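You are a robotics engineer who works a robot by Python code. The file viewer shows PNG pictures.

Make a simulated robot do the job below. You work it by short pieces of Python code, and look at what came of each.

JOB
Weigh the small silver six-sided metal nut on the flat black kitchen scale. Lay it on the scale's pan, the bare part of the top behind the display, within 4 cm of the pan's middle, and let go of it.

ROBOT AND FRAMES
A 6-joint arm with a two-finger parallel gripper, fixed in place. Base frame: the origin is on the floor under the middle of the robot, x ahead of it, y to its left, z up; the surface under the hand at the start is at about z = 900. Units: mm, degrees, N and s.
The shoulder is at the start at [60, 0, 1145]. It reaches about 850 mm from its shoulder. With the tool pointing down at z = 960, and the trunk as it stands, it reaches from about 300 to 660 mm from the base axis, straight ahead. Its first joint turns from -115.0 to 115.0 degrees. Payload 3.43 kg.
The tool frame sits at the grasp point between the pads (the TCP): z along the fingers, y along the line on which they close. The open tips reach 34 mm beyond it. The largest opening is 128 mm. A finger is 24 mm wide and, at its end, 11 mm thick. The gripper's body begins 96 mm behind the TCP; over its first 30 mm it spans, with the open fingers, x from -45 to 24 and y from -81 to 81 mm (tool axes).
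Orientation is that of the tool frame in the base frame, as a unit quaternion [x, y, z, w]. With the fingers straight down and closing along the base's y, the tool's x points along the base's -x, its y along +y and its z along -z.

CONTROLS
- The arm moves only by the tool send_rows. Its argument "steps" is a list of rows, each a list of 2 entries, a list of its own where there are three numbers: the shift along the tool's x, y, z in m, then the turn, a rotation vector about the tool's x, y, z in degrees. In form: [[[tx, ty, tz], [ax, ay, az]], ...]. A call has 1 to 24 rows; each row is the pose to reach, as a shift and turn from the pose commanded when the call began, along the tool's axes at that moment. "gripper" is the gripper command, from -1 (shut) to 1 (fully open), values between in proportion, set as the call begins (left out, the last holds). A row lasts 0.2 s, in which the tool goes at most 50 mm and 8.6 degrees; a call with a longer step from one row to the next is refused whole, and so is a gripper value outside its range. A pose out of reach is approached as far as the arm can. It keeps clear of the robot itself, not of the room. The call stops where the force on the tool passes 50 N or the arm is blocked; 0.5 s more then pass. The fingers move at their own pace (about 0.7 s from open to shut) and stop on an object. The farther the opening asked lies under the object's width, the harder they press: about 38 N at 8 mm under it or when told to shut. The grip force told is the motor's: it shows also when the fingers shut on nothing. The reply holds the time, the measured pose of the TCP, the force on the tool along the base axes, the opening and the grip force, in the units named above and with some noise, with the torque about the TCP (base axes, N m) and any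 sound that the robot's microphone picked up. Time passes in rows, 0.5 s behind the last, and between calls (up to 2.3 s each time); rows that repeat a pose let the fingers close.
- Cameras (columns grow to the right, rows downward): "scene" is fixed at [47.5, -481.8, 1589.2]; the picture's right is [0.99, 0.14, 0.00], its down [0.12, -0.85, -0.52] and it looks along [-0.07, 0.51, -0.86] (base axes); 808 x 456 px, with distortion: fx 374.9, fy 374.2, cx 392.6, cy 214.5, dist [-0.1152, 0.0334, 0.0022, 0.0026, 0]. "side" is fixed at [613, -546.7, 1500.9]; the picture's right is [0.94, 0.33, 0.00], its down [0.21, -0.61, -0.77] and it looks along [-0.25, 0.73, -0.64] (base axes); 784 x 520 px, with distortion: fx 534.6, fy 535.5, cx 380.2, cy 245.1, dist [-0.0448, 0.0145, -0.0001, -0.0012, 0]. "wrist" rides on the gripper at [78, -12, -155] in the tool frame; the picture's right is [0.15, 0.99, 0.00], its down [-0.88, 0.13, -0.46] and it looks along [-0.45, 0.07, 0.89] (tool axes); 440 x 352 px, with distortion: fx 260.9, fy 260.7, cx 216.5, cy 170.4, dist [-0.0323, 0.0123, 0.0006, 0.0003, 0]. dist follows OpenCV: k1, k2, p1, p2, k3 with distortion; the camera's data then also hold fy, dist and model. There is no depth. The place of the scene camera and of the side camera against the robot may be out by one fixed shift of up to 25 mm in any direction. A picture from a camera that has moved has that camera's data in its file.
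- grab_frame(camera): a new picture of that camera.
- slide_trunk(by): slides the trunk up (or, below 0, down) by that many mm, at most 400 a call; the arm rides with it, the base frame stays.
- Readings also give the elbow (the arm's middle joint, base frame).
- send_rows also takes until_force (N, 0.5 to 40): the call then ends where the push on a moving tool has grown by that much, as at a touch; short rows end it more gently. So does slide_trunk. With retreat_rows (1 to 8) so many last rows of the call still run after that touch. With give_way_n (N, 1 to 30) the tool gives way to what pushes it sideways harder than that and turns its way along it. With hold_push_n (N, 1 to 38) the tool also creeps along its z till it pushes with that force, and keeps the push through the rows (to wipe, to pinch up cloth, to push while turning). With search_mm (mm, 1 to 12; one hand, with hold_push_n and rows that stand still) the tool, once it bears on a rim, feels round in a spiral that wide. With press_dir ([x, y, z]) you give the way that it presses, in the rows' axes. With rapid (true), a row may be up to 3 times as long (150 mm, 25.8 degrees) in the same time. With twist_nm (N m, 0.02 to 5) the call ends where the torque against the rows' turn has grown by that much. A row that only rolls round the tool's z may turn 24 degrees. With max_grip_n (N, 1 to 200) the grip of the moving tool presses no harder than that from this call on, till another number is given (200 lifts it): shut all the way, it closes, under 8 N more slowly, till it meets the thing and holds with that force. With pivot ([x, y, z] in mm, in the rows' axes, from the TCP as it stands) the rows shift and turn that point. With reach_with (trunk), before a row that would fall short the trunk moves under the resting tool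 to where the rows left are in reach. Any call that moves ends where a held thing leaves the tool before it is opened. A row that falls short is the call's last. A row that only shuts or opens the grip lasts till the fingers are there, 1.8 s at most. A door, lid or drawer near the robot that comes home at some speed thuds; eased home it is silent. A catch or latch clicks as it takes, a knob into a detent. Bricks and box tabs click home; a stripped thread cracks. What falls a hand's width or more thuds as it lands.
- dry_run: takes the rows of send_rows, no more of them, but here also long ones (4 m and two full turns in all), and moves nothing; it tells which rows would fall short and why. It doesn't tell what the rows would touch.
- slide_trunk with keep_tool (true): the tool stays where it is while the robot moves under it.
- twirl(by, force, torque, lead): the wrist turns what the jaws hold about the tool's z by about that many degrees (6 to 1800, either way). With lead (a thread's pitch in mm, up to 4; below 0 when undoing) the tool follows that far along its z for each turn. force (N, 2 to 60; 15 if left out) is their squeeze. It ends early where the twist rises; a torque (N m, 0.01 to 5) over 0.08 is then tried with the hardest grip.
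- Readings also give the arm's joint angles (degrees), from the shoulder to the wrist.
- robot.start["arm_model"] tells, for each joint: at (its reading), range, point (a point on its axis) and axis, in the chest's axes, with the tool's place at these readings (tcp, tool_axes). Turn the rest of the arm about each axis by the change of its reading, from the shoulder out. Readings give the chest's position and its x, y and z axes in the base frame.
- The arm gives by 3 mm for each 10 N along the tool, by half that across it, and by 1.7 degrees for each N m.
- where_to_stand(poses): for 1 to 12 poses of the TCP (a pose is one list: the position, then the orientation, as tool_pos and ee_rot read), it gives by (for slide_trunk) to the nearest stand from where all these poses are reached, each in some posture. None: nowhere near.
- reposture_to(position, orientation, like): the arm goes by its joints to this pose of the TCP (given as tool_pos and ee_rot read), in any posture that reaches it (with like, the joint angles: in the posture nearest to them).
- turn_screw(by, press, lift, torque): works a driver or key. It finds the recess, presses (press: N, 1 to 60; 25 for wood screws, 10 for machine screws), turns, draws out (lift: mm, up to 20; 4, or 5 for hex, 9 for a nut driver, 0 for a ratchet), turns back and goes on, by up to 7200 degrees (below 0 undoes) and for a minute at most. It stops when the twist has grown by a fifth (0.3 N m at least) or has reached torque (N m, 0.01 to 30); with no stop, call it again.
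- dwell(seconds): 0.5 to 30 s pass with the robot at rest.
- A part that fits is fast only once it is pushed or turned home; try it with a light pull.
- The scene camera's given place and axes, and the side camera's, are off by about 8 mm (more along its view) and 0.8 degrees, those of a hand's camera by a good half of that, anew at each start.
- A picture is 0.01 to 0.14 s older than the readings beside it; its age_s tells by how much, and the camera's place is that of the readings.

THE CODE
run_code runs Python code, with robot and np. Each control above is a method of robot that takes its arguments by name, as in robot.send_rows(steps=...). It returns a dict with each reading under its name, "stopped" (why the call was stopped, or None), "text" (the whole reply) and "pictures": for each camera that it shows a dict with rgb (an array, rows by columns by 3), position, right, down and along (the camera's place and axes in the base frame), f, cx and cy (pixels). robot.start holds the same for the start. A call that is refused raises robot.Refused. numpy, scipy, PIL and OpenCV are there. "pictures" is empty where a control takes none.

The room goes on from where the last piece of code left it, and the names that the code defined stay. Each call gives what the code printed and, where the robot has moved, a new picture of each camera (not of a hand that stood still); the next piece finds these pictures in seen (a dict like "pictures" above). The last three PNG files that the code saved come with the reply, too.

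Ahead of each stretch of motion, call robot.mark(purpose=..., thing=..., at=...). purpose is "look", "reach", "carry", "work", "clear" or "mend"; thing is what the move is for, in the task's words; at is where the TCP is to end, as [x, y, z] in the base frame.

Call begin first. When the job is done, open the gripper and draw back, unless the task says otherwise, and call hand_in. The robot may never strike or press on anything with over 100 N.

Request:
begin()

```text
The code runs in /workdir/runs/start0.
clock: 0.0
tool_pos: [398.8, -193.5, 1175.3]
ee_rot: [0.0, 1.0, 0.0, 0.0]
force: [1.0, 0.1, -0.7]
wrist_torque: [0.0, 0.02, 0.04]
width: 128.0
finger_force: 0.0
joint angles: [29.9, 9.7, 0.0, 87.7, 0.0, 82.6, -29.9]
elbow: [132.2, -40.6, 1430.4]
trunk travel left (down, up): [-825.0, 165.0]
chest position: [-0.8, 0.5, 1144.6]
chest axes: [[1.0, 0.0, 0.0], [0.0, 1.0, 0.0], [0.0, 0.0, 1.0]]
at 0 s; pictures: scene, wrist, side
```

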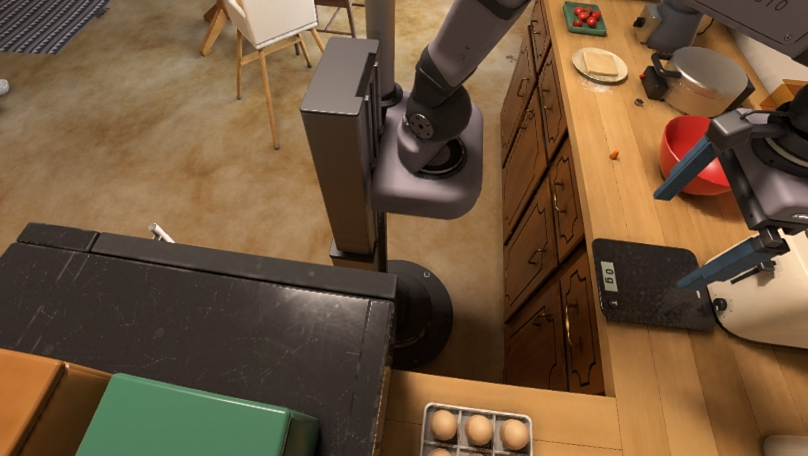

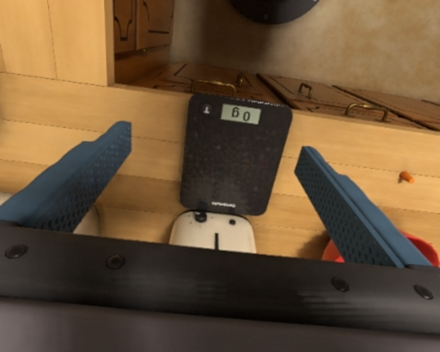

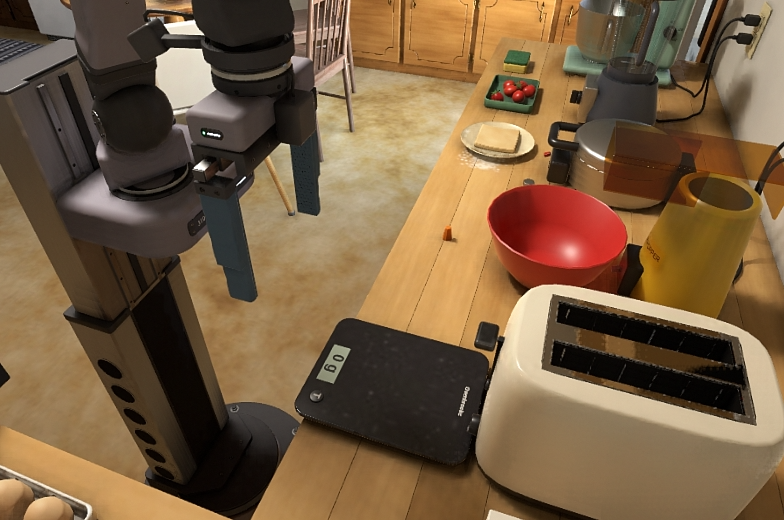

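```python
import cv2, numpy as np
from PIL import Image
print(robot.start.keys())
for k,v in robot.start['pictures'].items():
    print(k,{a:b for a,b in v.items() if a!='rgb'})
print(robot.start['arm_model'])
P0=robot.start['pictures']
def crop(p,box,s,name):
    im=Image.fromarray(p['rgb']).crop(box); im=im.resize((im.width*s,im.height*s),Image.BICUBIC); im.save(name)
crop(P0['scene'],(540,0,780,220),5,'a.png')
crop(P0['side'],(420,90,660,270),5,'b.png')
crop(P0['wrist'],(0,0,440,352),3,'c.png')
```

```text
dict_keys(['stopped', 'text', 'clock', 'tool_pos', 'ee_rot', 'force', 'wrist_torque', 'width', 'finger_force', 'joint angles', 'elbow', 'trunk travel left (down, up)', 'chest position', 'chest axes', 'pictures', 'arm_model'])
scene {'position': array([  47.5, -481.8, 1589.2]), 'right': array([0.9904, 0.1379, 0.    ]), 'down': array([ 0.118 , -0.8472, -0.5181]), 'along': array([-0.0715,  0.5131, -0.8553]), 'f': 374.9, 'cx': 392.6, 'cy': 214.5, 'fy': 374.2, 'dist': array([-0.1152,  0.0334,  0.0022,  0.0026,  0.    ]), 'model': 'radial', 'age_s': 0.088}
wrist {'position': array([ 320.6, -204.4, 1332.6]), 'right': array([-1.469e-01,  9.891e-01, -8.000e-04]), 'down': array([0.8807, 0.1312, 0.4551]), 'along': array([ 0.4503,  0.0662, -0.8904]), 'f': 260.9, 'cx': 216.5, 'cy': 170.4, 'fy': 260.7, 'dist': array([-0.0323,  0.0123,  0.0006,  0.0003,  0.    ]), 'model': 'radial', 'age_s': 0.1}
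side {'position': array([ 613. , -546.7, 1500.9]), 'right': array([0.9448, 0.3277, 0.    ]), 'down': array([ 0.21  , -0.6055, -0.7676]), 'along': array([-0.2515,  0.7252, -0.6409]), 'f': 534.6, 'cx': 380.2, 'cy': 245.1, 'fy': 535.5, 'dist': array([-0.0448,  0.0145, -0.0001, -0.0012,  0.    ]), 'model': 'radial', 'age_s': 0.092}
{'at': [29.87, 9.72, 0.0, 87.7, -0.01, 82.59, -29.87], 'range': [[-112.0, 112.0], [-18.0, 155.0], [0.0, 0.0], [2.0, 147.0], [-164.0, 164.0], [-115.0, 115.0], [-172.0, 172.0]], 'point': [[60.0, 0.0, -100.0], [60.0, 0.0, 0.0], [73.0, -7.5, 87.8], [133.4, -42.1, 286.8], [220.7, -92.3, 309.0], [397.9, -194.0, 282.4], [397.8, -194.0, 212.4]], 'axis': [[0.0, 0.0, -1.0], [0.498, 0.8672, 0.0], [0.0, 0.0, 0.0], [0.498, 0.8672, 0.0], [0.86, -0.4938, -0.129], [0.498, 0.8672, -0.0001], [0.0, -0.0001, -1.0]], 'slides': [False, False, False, False, False, False, False], 'tcp': [397.8, -194.0, 31.4], 'tool_axes': [[-1.0, -0.0001, 0.0], [-0.0001, 1.0, -0.0001], [0.0, -0.0001, -1.0]]}
at 0 s; pictures: a.png, b.png, c.png
```

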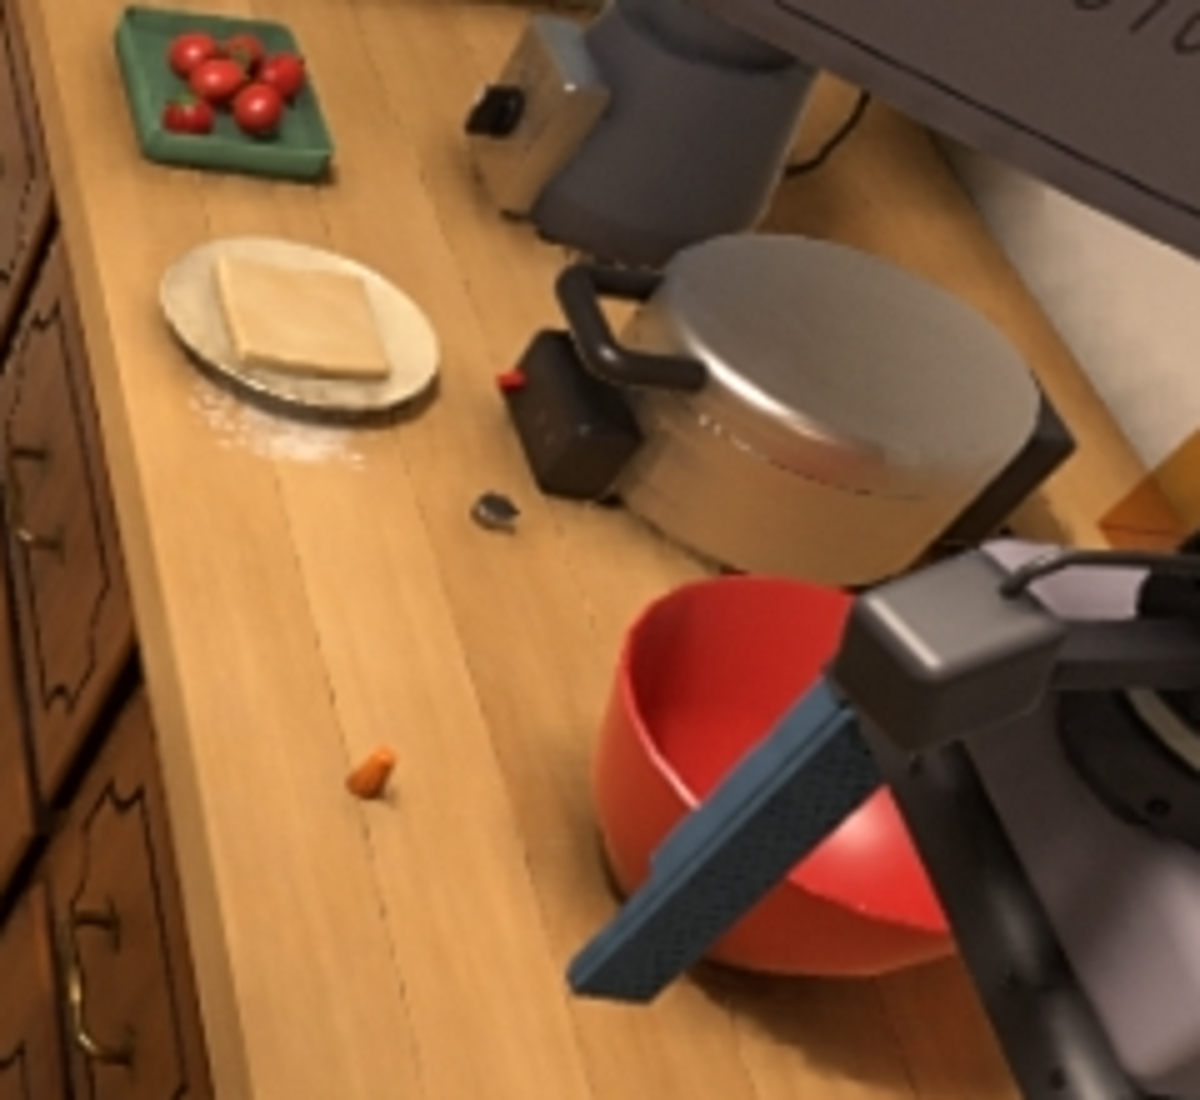

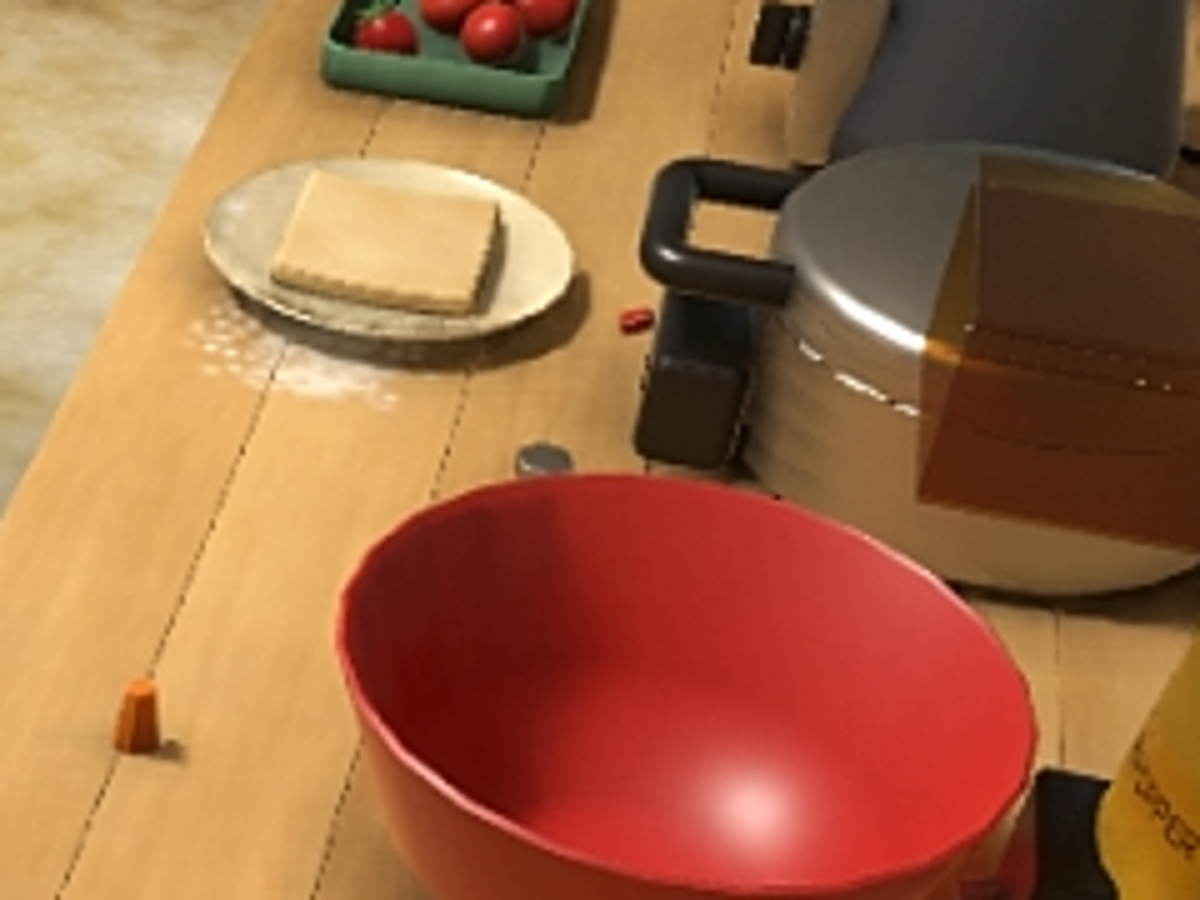

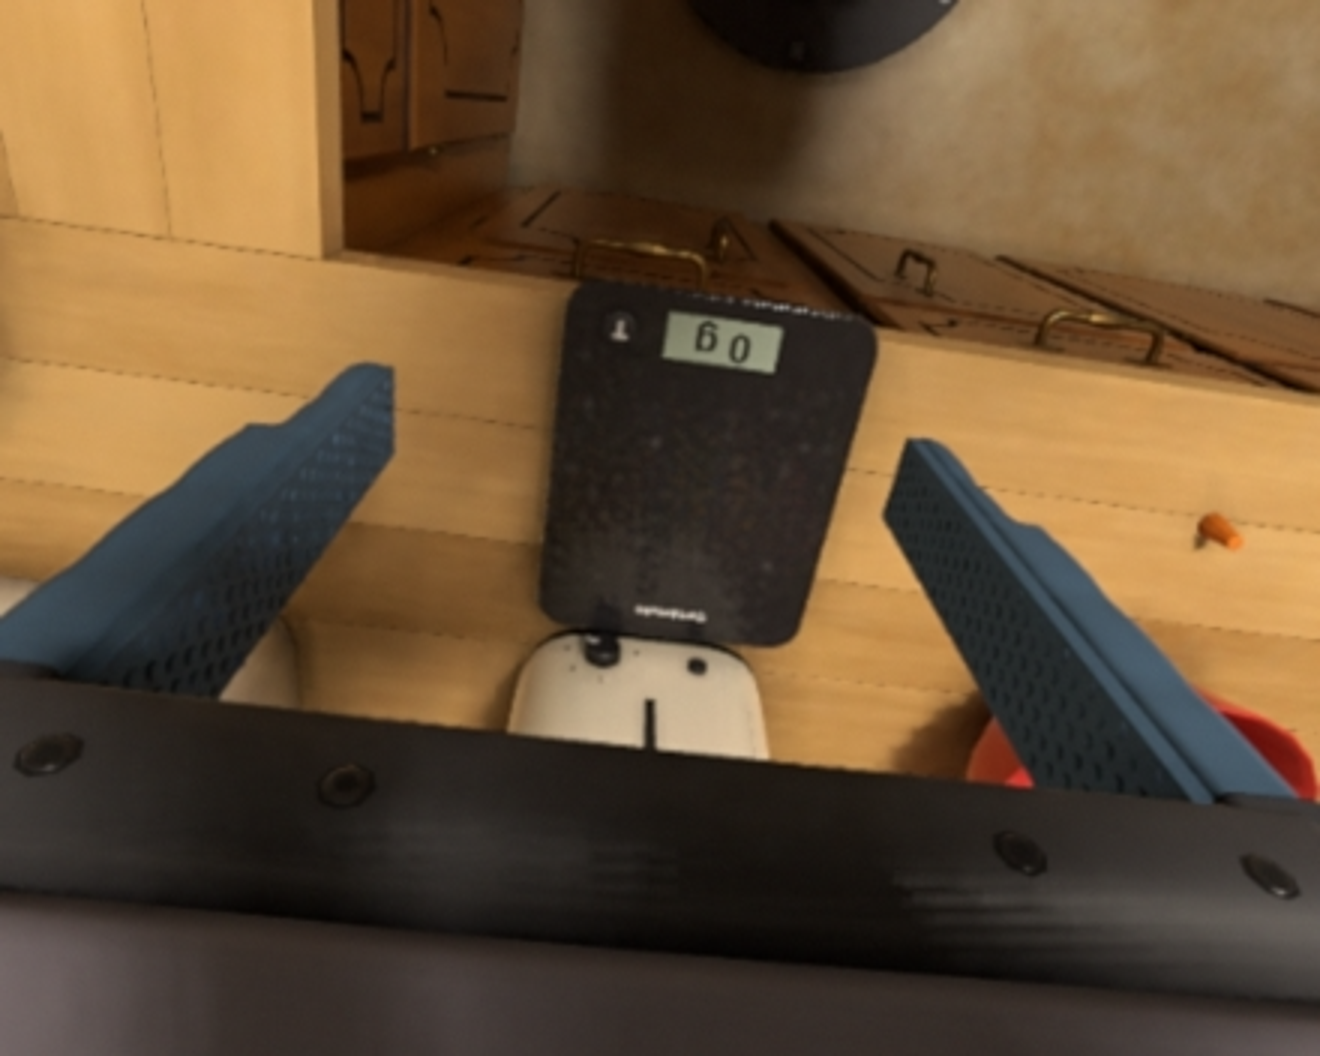

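```python
from scipy.spatial.transform import Rotation as R
def KD(p): return np.array([[p['f'],0,p['cx']],[0,p['fy'],p['cy']],[0,0,1.]]), np.array(p['dist'],float)
def ray(p,uv):
    K,D=KD(p); n=cv2.undistortPointsIter(np.array([[uv]],float),K,D,None,None,(3,100,1e-9))[0,0]
    d=n[0]*np.array(p['right'])+n[1]*np.array(p['down'])+np.array(p['along']); return np.array(p['position'],float),d/np.linalg.norm(d)
def onz(p,uv,z):
    o,d=ray(p,uv); return o+d*(z-o[2])/d[2]
def proj(p,X):
    K,D=KD(p); M=np.array([p['right'],p['down'],p['along']]); c=(np.atleast_2d(X)-p['position'])@M.T
    return cv2.projectPoints(c.astype(float),np.zeros(3),np.zeros(3),K,D)[0][:,0]
def tri(*obs):
    A=np.zeros((3,3));b=np.zeros(3);rs=[]
    for p,uv in obs:
        o,d=ray(p,uv);M=np.eye(3)-np.outer(d,d);A+=M;b+=M@o;rs.append((o,M))
    X=np.linalg.solve(A,b); return X.round(1),[round(float(np.linalg.norm(M@(X-o))),1) for o,M in rs]
np.set_printoptions(suppress=True,precision=2)
sc,sd,wr=P0['scene'],P0['side'],P0['wrist']
print('nut',tri((sc,(638.7,101.3)),(sd,(528.3,181.3))))
print('orange top',tri((sc,(616.3,150.7)),(sd,(447.7,227.3)),(wr,(411,179.7))))
print('orange base',tri((sc,(613,156.5)),(sd,(447,238.3)),(wr,(403.5,175.3))))
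print('T button',tri((sc,(614,304)),(sd,(316,396.5)),(wr,(206,108.7))))
print('display',tri((sc,(609,276)),(sd,(334,364)),(wr,(240.5,114))))
print('red lever',tri((sc,(642,75.5)),(sd,(546.8,153.7))))
fr={}
for c in ['scene','side','wrist']:
    ims=[robot.grab_frame(camera=c)['pictures'][c] for i in range(8)]
    p=dict(ims[0]); p['rgb']=np.mean([i['rgb'] for i in ims],0).astype(np.uint8); fr[c]=p
crop(fr['scene'],(620,85,660,120),24,'a.png')
crop(fr['side'],(510,165,550,200),24,'b.png')
crop(fr['scene'],(404,0,808,456),3,'c.png')
```

```text
nut (array([598.2, 360.9, 935.2]), [4.4, 4.4])
orange top (array([487. , 155.3, 947.3]), [4.5, 4.0, 3.1])
orange base (array([488.5, 154.7, 926.6]), [4.4, 2.0, 3.5])
T button (array([ 417.8, -215.1,  941.2]), [11.4, 4.4, 8.8])
display (array([ 418.1, -160.9,  940.2]), [9.5, 3.2, 7.5])
red lever (array([621.8, 455.2, 949.7]), [3.5, 3.5])
at 0 s; pictures: a.png, b.png, c.png
```

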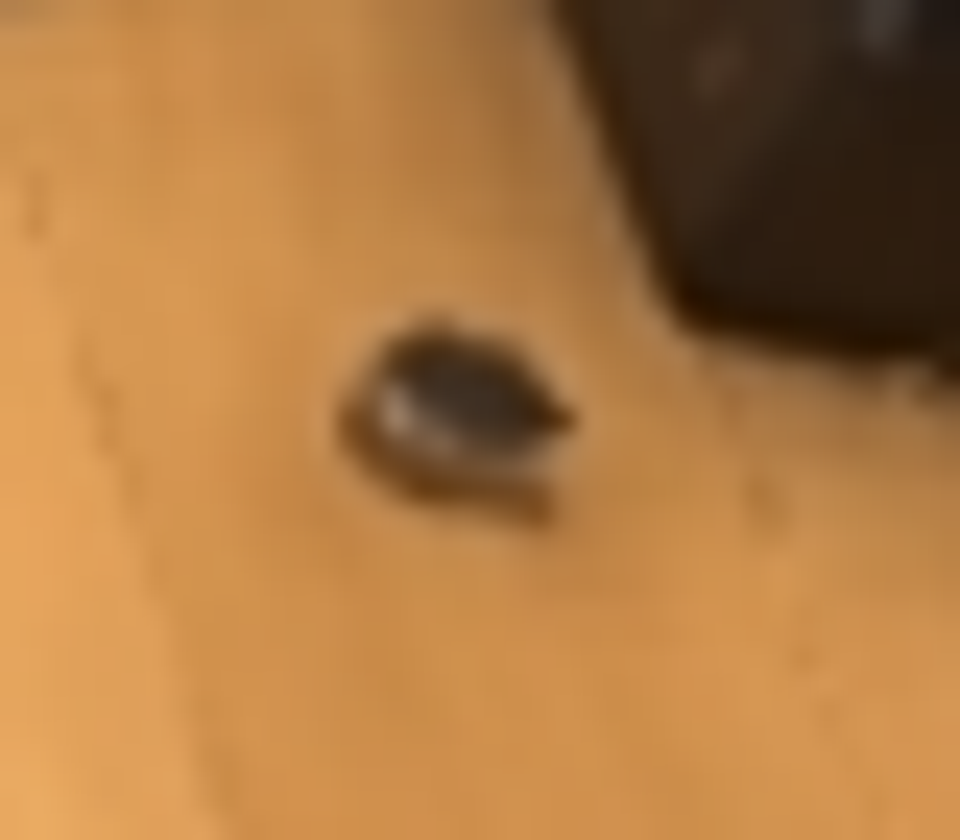

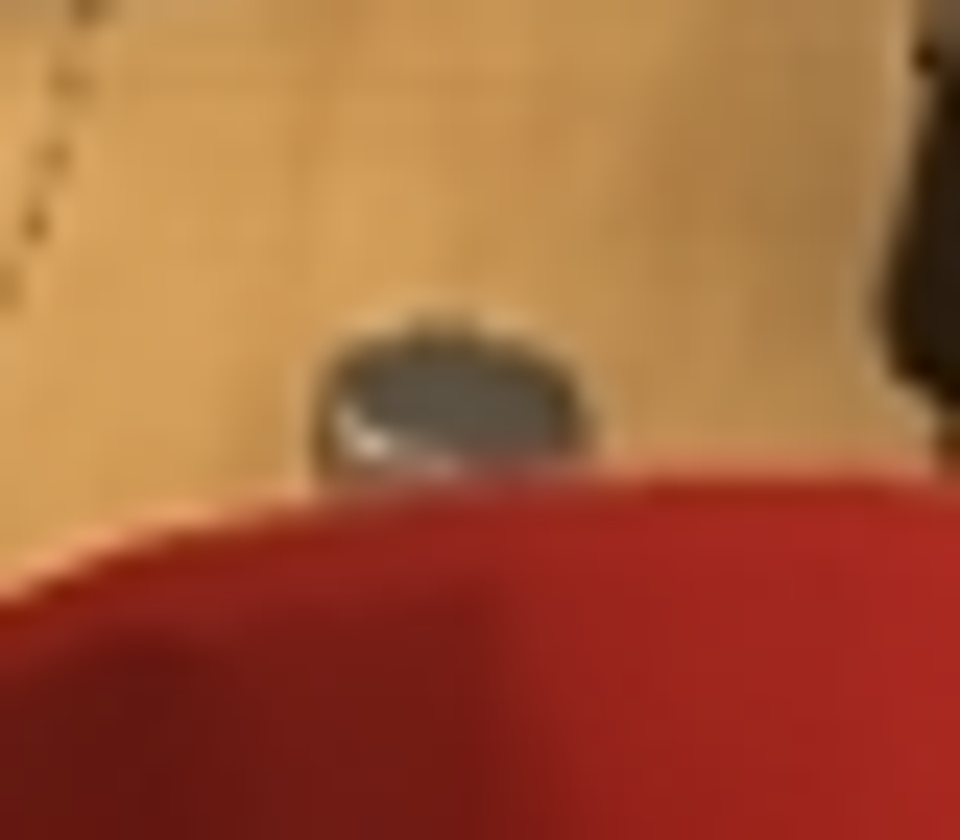

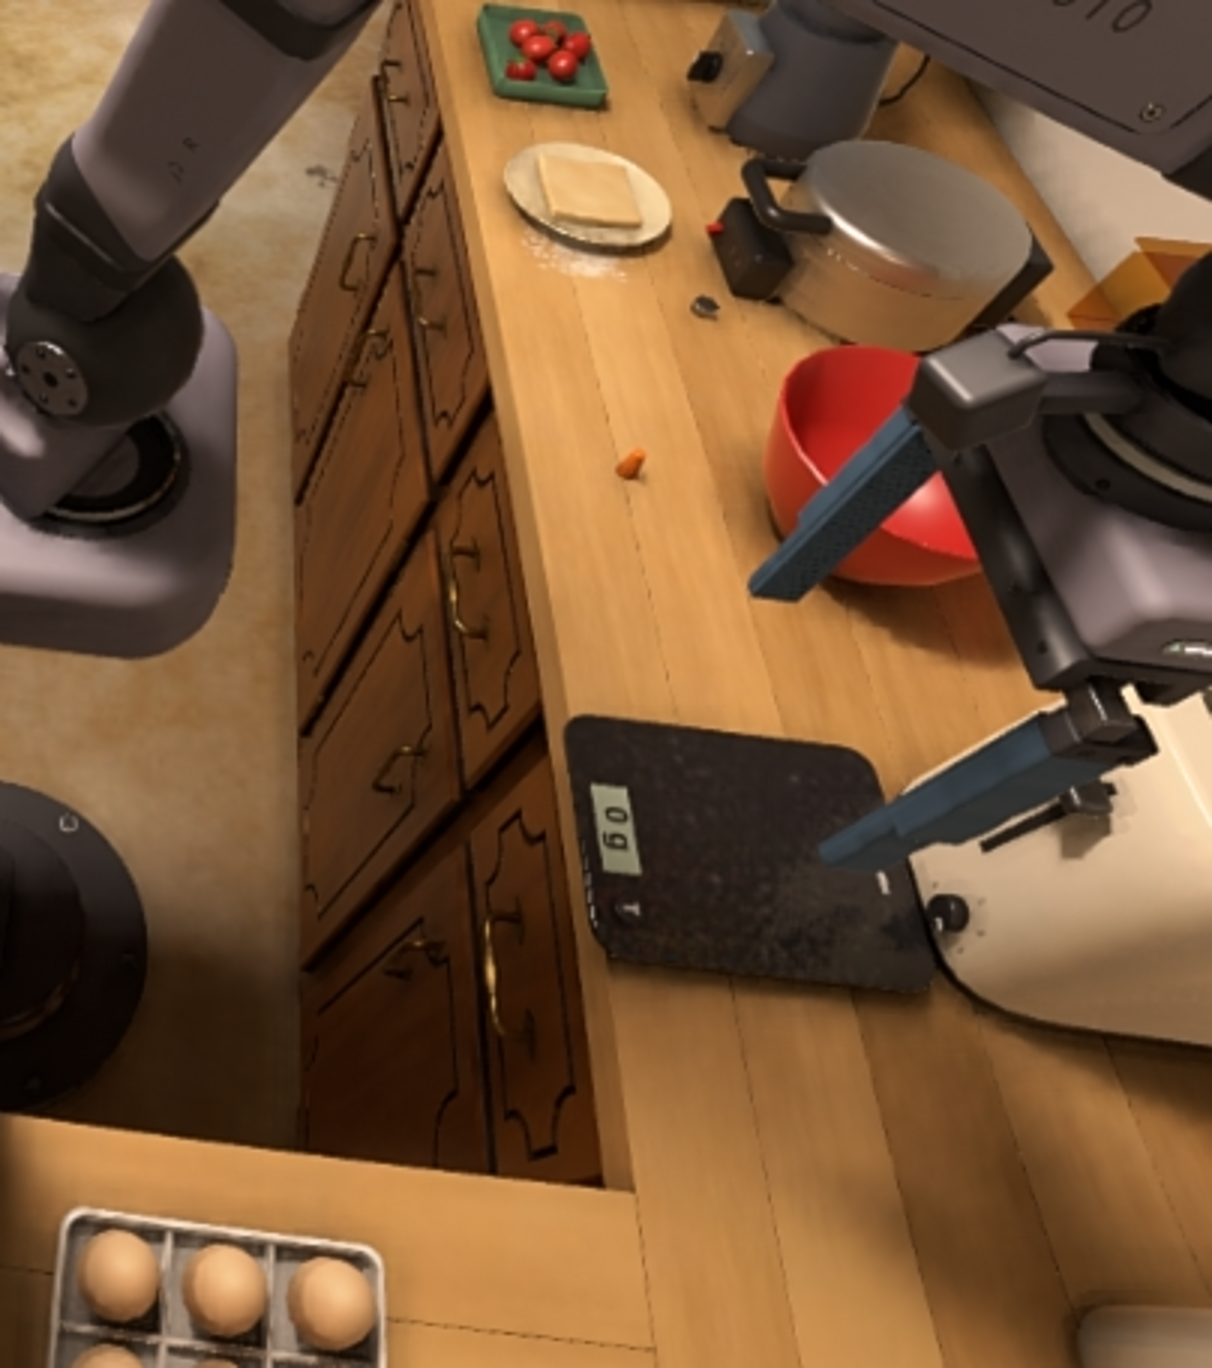

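```python
from PIL import ImageDraw
def cropg(p,box,s,name=None,pts=None,step=10,gamma=1.0):
    a=(255*(p['rgb']/255.)**gamma).astype(np.uint8)
    im=Image.fromarray(a).crop(box); im=im.resize((im.width*s,im.height*s),Image.BICUBIC); d=ImageDraw.Draw(im)
    for x in range((box[0]//step+1)*step,box[2],step):
        X=(x-box[0]+.5)*s; d.line([X,0,X,8],fill='yellow'); d.text((X+2,8),str(x),fill='yellow')
    for y in range((box[1]//step+1)*step,box[3],step):
        Y=(y-box[1]+.5)*s; d.line([0,Y,8,Y],fill='yellow'); d.text((10,Y-4),str(y),fill='yellow')
    if pts is not None:
        for u,v in pts:
            X=(u-box[0]+.5)*s;Y=(v-box[1]+.5)*s; d.ellipse([X-2,Y-2,X+2,Y+2],fill='cyan')
    if name: im.save(name)
    return im
T=np.array(robot.start['tool_pos'])
tips=np.array([T+[dx,sy*dy,-34] for sy in(-1,1) for dy in (64,75) for dx in(-12,12)])
cropg(fr['scene'],(580,170,740,340),7,'a.png',proj(sc,tips),gamma=.7)
cropg(fr['side'],(200,180,380,430),5,'b.png',proj(sd,tips),gamma=.7)
cropg(fr['wrist'],(100,80,330,230),6,'c.png',proj(wr,tips),gamma=.7)
print(tips,proj(sc,tips),proj(sd,tips),proj(wr,tips))
```

```text
[[ 386.8 -257.5 1141.3]
 [ 410.8 -257.5 1141.3]
 [ 386.8 -268.5 1141.3]
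 [ 410.8 -268.5 1141.3]
 [ 386.8 -129.5 1141.3]
 [ 410.8 -129.5 1141.3]
 [ 386.8 -118.5 1141.3]
 [ 410.8 -118.5 1141.3]] [[667.69 276.29]
 [684.81 278.31]
 [669.53 284.  ]
 [686.84 286.03]
 [647.87 197.48]
 [663.1  199.44]
 [646.3  191.55]
 [661.38 193.51]] [[252.55 302.5 ]
 [275.56 308.73]
 [246.58 310.69]
 [269.88 317.12]
 [310.45 223.24]
 [330.47 227.63]
 [314.6  217.57]
 [334.39 221.84]] [[134.49 123.27]
 [134.27 152.15]
 [119.88 121.25]
 [120.41 150.3 ]
 [298.3  146.43]
 [290.03 173.07]
 [311.67 148.37]
 [302.78 174.79]]
at 0 s; pictures: a.png, b.png, c.png
```

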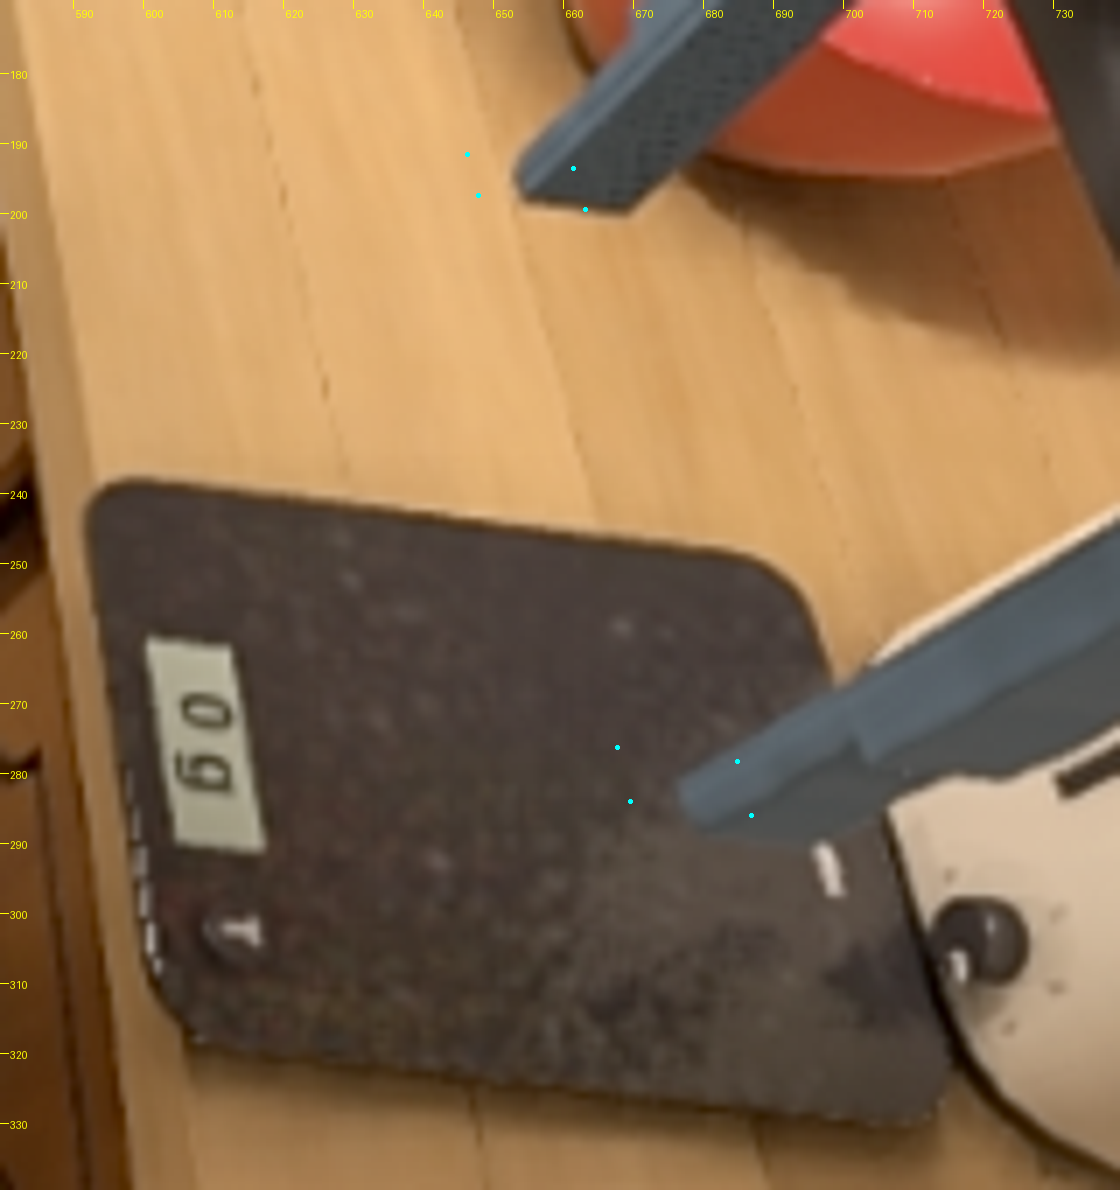

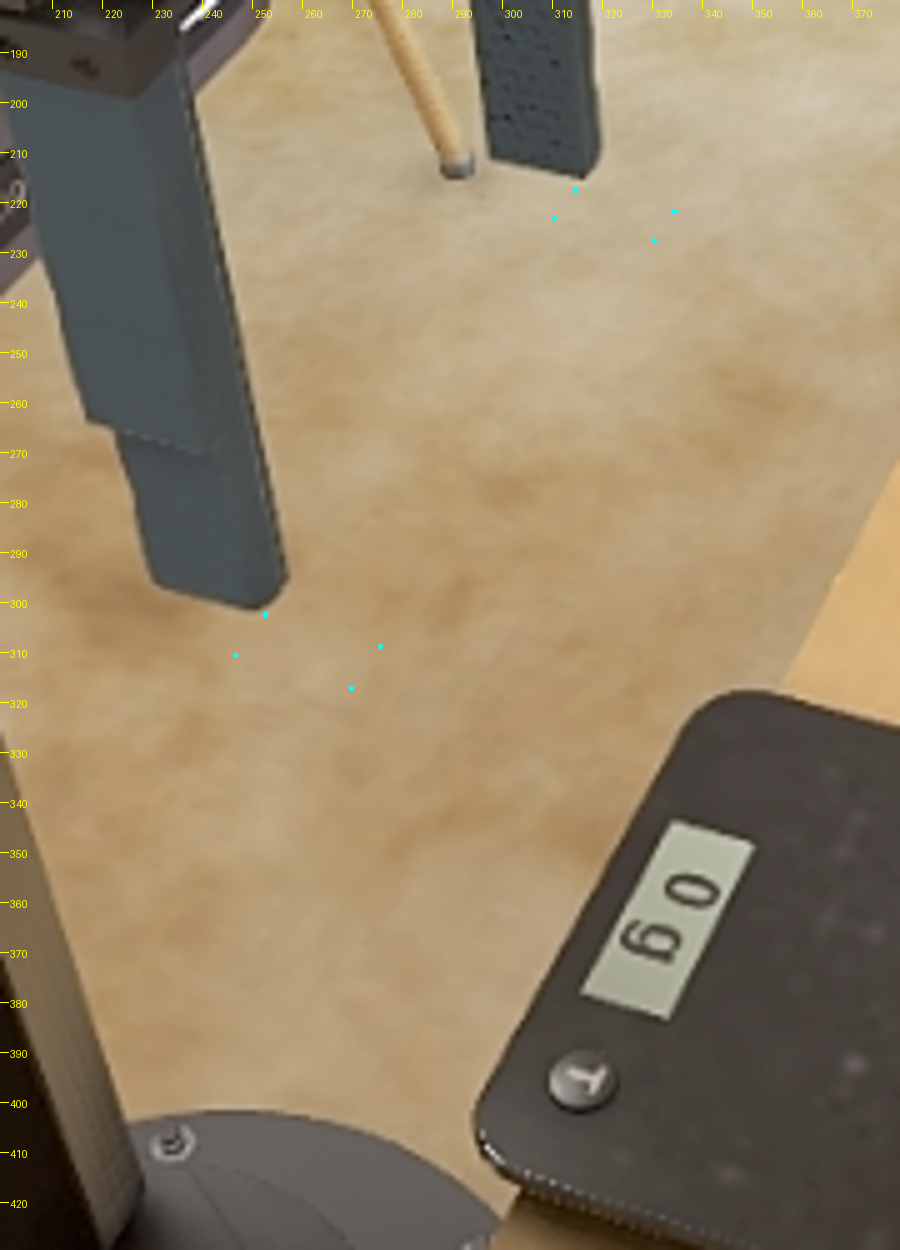

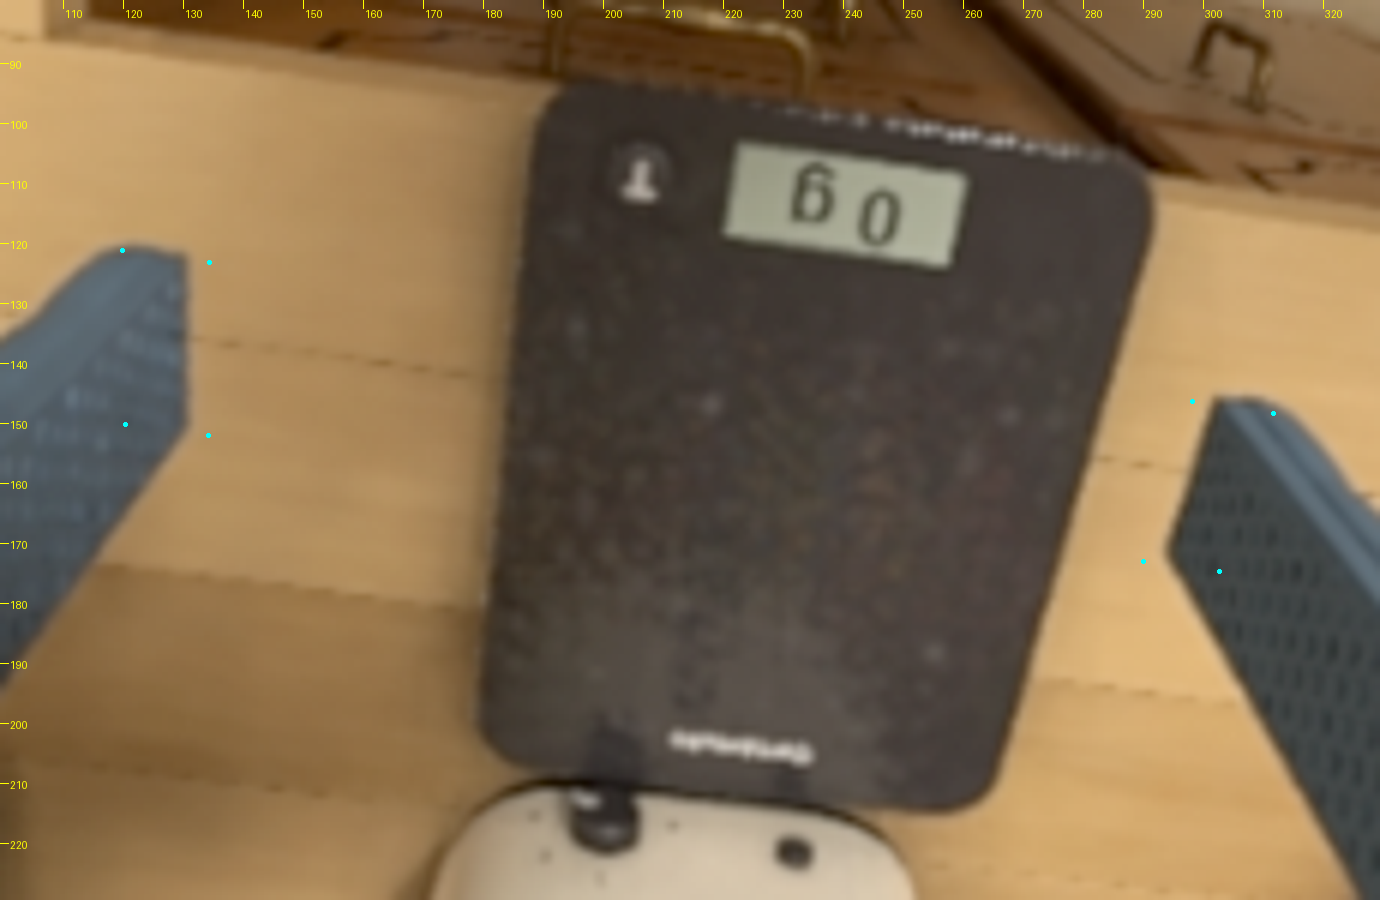

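```python
from scipy.optimize import least_squares
obs={
'dA':{'sc':(600.4,260.8),'sd':(334.3,343.5),'w0':(260.8,108.8)},
'dB':{'sc':(612.5,261.8),'sd':(350.7,348.5),'w0':(257.7,124.3)},
'dC':{'sc':(617.5,291.4),'sd':(333.1,383.5),'w0':(220,118.7)},
'dD':{'sc':(604.8,290.1),'sd':(315.7,377.9),'w0':(222.7,103)},
'T':{'sc':(613.8,302.4),'sd':(316.5,395.1),'w0':(206.2,109.8)},
's1':{'sc':(668.4,258.9),'w0':(255.2,188.2)},
's2':{'sc':(642.1,292.4),'sd':(370.5,392.3),'w0':(218,146.7)},
'otop':{'sc':(616.3,150.2),'sd':(447.5,226.8),'w0':(411,179.7)},
'nut':{'sc':(638.7,101.3),'sd':(528.3,181.3)},
'lever':{'sc':(642,75.5),'sd':(546.8,153.7)},
}
fing=[((-12,1),'sc',(654.4,197.9)),((12,1),'sc',(669.4,200.1)),((-12,-1),'sc',(676.4,282.4)),
((-12,1),'sd',(297.3,211.3)),((12,1),'sd',(316.3,215.5)),((12,-1),'sd',(257.3,294.7)),
((-12,-1),'w0',(130.5,121.8)),((12,-1),'w0',(130.8,150.8)),((-12,1),'w0',(302,145.8)),((12,1),'w0',(293.8,171.7))]
cams={'sc':sc,'sd':sd,'w0':wr}
def adj(p,d,local=False):
    q=dict(p); M=np.array([p['right'],p['down'],p['along']]).T
    M2=M@R.from_rotvec(np.radians(d[3:6])).as_matrix()
    q['position']=np.array(p['position'])+(M@d[:3] if local else d[:3]); q['right'],q['down'],q['along']=M2.T; return q
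def getc(x):
    C={}
    for k,p in cams.items():
        if k=='sc': C[k]=adj(p,x[3:9]+np.r_[x[:3],0,0,0])
        elif k=='sd': C[k]=adj(p,x[9:15]+np.r_[x[:3],0,0,0])
        else: C[k]=adj(p,x[15:21],True)
    return C
def solve():
    names=list(obs)
    def res(x):
        C=getc(x); r=[x[:3]/14,x[3:6]/6,x[6:9]/.5,x[9:12]/6,x[12:15]/.5,x[15:18]/3,x[18:21]/.3,[(x[21]-65)/2,(x[22]-34)/1.5]]
        X=dict(zip(names,x[23:].reshape(-1,3)))
        for n in names:
            for c,uv in obs[n].items(): r.append((proj(C[c],X[n])[0]-uv)/.6)
        for (dx,sy),c,uv in fing: r.append((proj(C[c],T+[dx,sy*x[21],-x[22]])[0]-uv)/.8)
        r.append([(X[n][2]-X['dA'][2])/.7 for n in ['dB','dC','dD','s1','s2']])
        return np.concatenate(r)
    x0=np.r_[np.zeros(21),65,34,np.concatenate([tri(*[(cams[c],uv) for c,uv in obs[n].items()])[0] for n in names])]
    s=least_squares(res,x0); x=s.x; cov=np.linalg.inv(s.jac.T@s.jac); sdv=np.sqrt(np.diag(cov))
    print('cost',s.cost,x[:23])
    for n,X,e in zip(names,x[23:].reshape(-1,3),sdv[23:].reshape(-1,3)): print(n,X,e)
    return x,getc(x)
xs,C=solve()
cropg(fr['side'],(280,290,540,490),5,'a.png',gamma=.7)
cropg(fr['side'],(440,100,784,330),4,'b.png',gamma=.8)
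```

```text
cost 10.661632311968335 [ 10.65   1.88 -10.2   -7.35   5.15  -4.77   0.56  -0.19  -0.12   9.3
  -4.81   2.9   -0.11  -0.18   0.02  -0.55   0.62   2.54  -0.09   0.1
   0.16  65.82  33.39]
dA [ 413.61 -118.89  914.85] [1.15 1.53 3.93]
dB [ 438.6  -118.71  914.77] [1.26 1.56 3.97]
dC [ 438.5  -180.69  915.03] [1.23 1.14 3.94]
dD [ 413.4  -180.39  914.97] [1.12 1.12 3.94]
T [ 426.42 -205.11  917.85] [1.16 1.09 3.95]
s1 [559.48 -96.25 914.84] [2.46 1.95 3.99]
s2 [ 488.12 -176.81  914.71] [1.59 1.21 3.95]
otop [499.72 185.31 916.67] [2.29 6.1  5.45]
nut [615.22 404.58 900.34] [ 4.31 10.86  7.26]
lever [639.72 502.41 915.71] [ 4.96 13.11  7.67]
at 0 s; pictures: a.png, b.png
```

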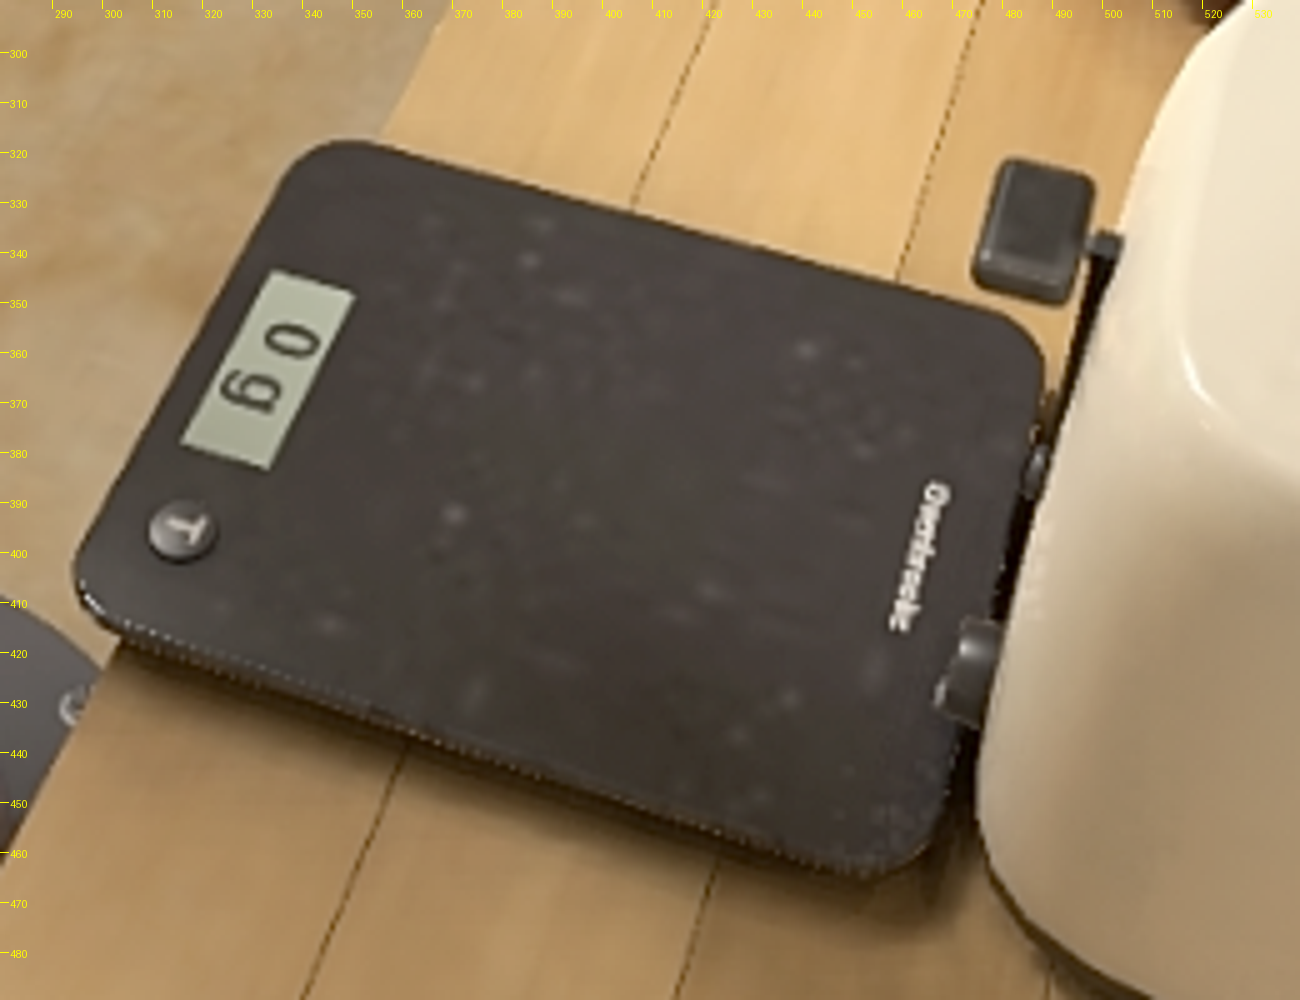

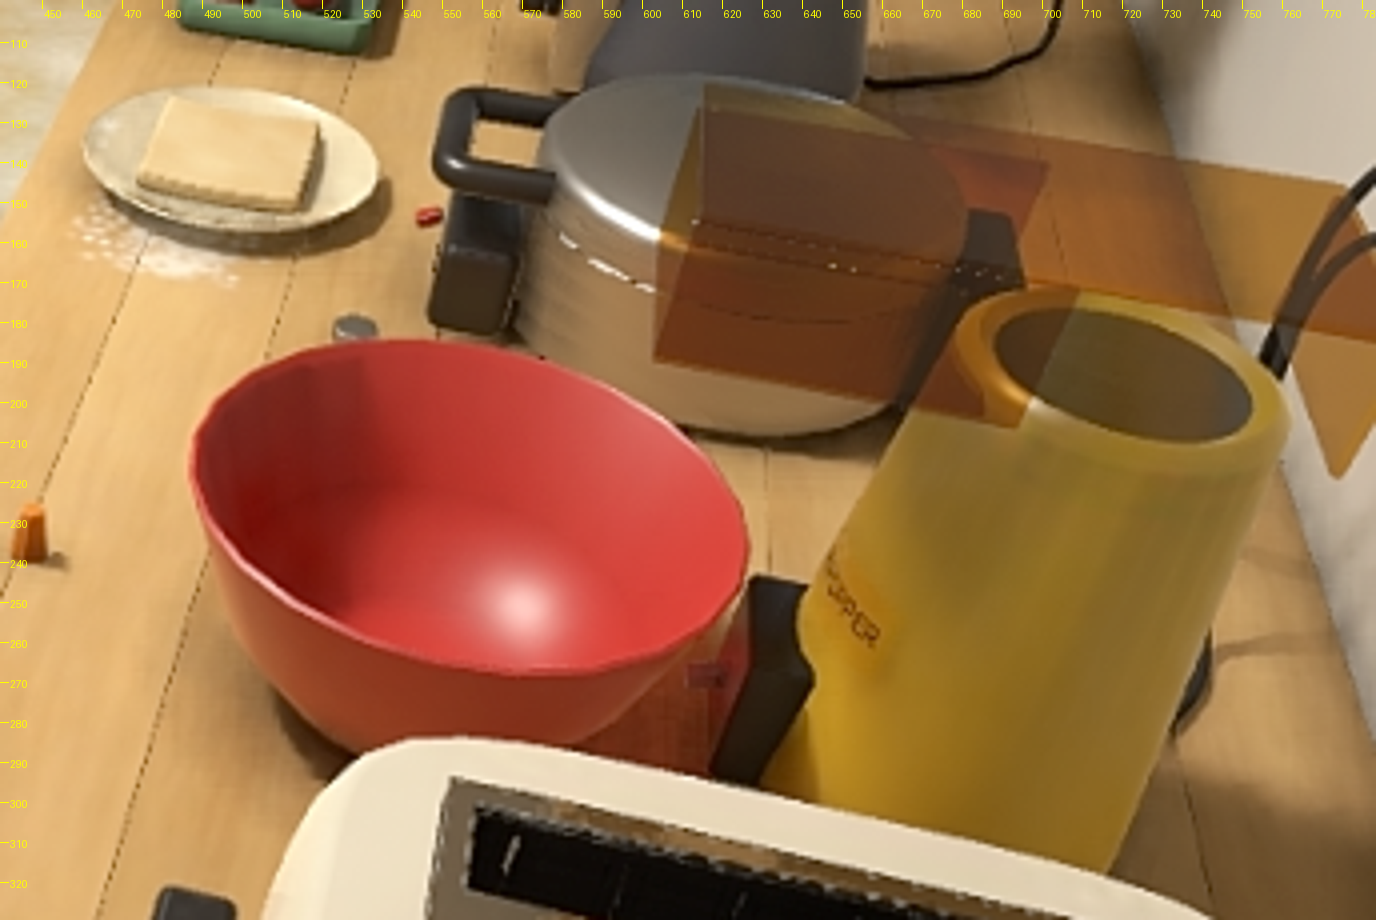

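```python
obs['s1']['sd']=(440.7,359)
xs,C=solve()
zs=916
print('scale outline side'); 
for uv in [(315,357),(305,377),(380,326),(450,344),(486,375),(470,440),(420,455),(340,428)]: print(uv,onz(C['sd'],uv,zs))
print('wrist')
for uv in [(186,120),(180,190),(284,150),(270,195),(215,95),(270,102.5),(250,214.7),(195,207.5)]: print(uv,onz(C['w0'],uv,zs))
# bowl rim
rim_sd=[(487.3,215),(493,199),(510,188),(540,184),(580,191),(610,207),(626,235),(618,254),(600,264),(572,268),(530,260),(500,240)]
rim_sc=[(664,131),(668,121),(684,115),(700,116),(666,147),(679,161),(705,179),(720,184)]
def rr(x): return [np.linalg.norm(onz(C[c],uv,x[2])[:2]-x[:2])-x[3] for c,l in(('sd',rim_sd),('sc',rim_sc)) for uv in l]
s=least_squares(rr,[650,140,1000,100]);print('bowl',s.x,np.round(s.fun,1))
print('block foot',tri((C['sc'],(648.5,98)),(C['sd'],(547.5,180))))
print('handle corner',tri((C['sc'],(660,72)),(C['sd'],(551,141))),tri((C['sc'],(654.5,55.5)),(C['sd'],(554,124))))
for z in (900,905,910): print(z,onz(C['sc'],(638.7,101.3),z),onz(C['sd'],(528.3,181.3),z))
print('toaster lever',tri((C['sc'],(766,265)),(C['sd'],(487,333))))
def Rt(yaw,tilt):
    y,t=np.radians([yaw,tilt]); r=np.array([np.cos(y),np.sin(y),0]); u=np.array([0,0,1.])
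    z=np.sin(t)*r-np.cos(t)*u; yy=np.cross(u,r); return np.array([np.cross(yy,z),yy,z]).T
cur={'p':np.array(robot.start['tool_pos']),'R':R.from_quat(robot.start['ee_rot']).as_matrix()}
def row(p,M,c=None):
    c=c or cur
    return [(c['R'].T@(np.array(p)-c['p'])/1000).tolist(),np.degrees(R.from_matrix(c['R'].T@M).as_rotvec()).tolist()]
N=np.array([612,397,900.])
for tilt in (16,20,24,28):
    M=Rt(35.7,tilt); p=N+[0,0,1.5]-M@[6,0,34]+[0,0,6*np.sin(np.radians(tilt))]
    print(tilt,p,robot.dry_run(steps=[row(p-M[:,2]*110,M),row(p,M)])['text'])
```

```text
cost 10.683649203047176 [ 10.6    1.97 -10.16  -7.41   5.14  -4.82   0.56  -0.18  -0.11   9.36
  -4.78   2.95  -0.12  -0.19  -0.01  -0.54   0.6    2.57  -0.09   0.1
   0.16  65.81  33.38]
dA [ 413.65 -118.87  914.8 ] [1.13 1.52 3.86]
dB [ 438.65 -118.69  914.73] [1.24 1.56 3.9 ]
dC [ 438.55 -180.66  914.99] [1.21 1.13 3.87]
dD [ 413.45 -180.37  914.92] [1.09 1.12 3.87]
T [ 426.47 -205.09  917.81] [1.13 1.08 3.87]
s1 [559.64 -96.28 914.75] [2.28 1.91 3.93]
s2 [ 488.17 -176.78  914.68] [1.56 1.2  3.88]
otop [499.69 185.08 916.89] [2.29 5.99 5.31]
nut [615.06 404.03 900.75] [ 4.24 10.52  6.96]
lever [639.5  501.68 916.19] [ 4.84 12.62  7.3 ]
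scale outline side
(315, 357) [ 398.85 -149.79  916.  ]
(305, 377) [ 400.12 -183.85  916.  ]
(380, 326) [463.4  -68.84 916.  ]
(450, 344) [565.61 -68.17 916.  ]
(486, 375) [ 622.56 -103.41  916.  ]
(470, 440) [ 622.37 -201.63  916.  ]
(420, 455) [ 571.86 -238.94  916.  ]
(340, 428) [ 471.55 -237.12  916.  ]
wrist
(186, 120) [ 448.63 -235.44  916.  ]
(180, 190) [ 583.08 -234.11  916.  ]
(284, 150) [476.9  -63.67 916.  ]
(270, 195) [569.74 -65.81 916.  ]
(215, 95) [ 402.23 -194.46  916.  ]
(270, 102.5) [ 401.05 -106.77  916.  ]
(250, 214.7) [619.92 -93.78 916.  ]
(195, 207.5) [ 618.34 -202.26  916.  ]
bowl [671.97 154.63 993.77 104.91] [-0.7  0.9  1.6 -0.3 -0.1  1.  -0.3  0.   0.2  0.8  1.3 -1.5 -1.1  0.4
 -1.  -1.2  3.3 -2.  -0.5 -0.7]
block foot (array([651.7, 429.5, 896.4]), [0.4, 0.4])
handle corner (array([641.6, 439.5, 977.9]), [1.2, 1.2]) (array([640.7, 505.4, 983. ]), [0.7, 0.7])
900 [614.95 403.53 900.  ] [615.17 406.22 900.  ]
905 [610.77 397.02 905.  ] [615.32 398.17 905.  ]
910 [606.58 390.5  910.  ] [615.47 390.12 910.  ]
toaster lever (array([ 615.4, -165.2, 1060.1]), [3.2, 3.2])
16 [609.07 394.9  937.49] every row is in reach
20 [607.14 393.5  937.55] every row is in reach
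24 [605.22 392.13 937.44] every row is in reach
28 [603.34 390.78 937.15] every row is in reach
at 0 s; pictures: scene, wrist, side
```

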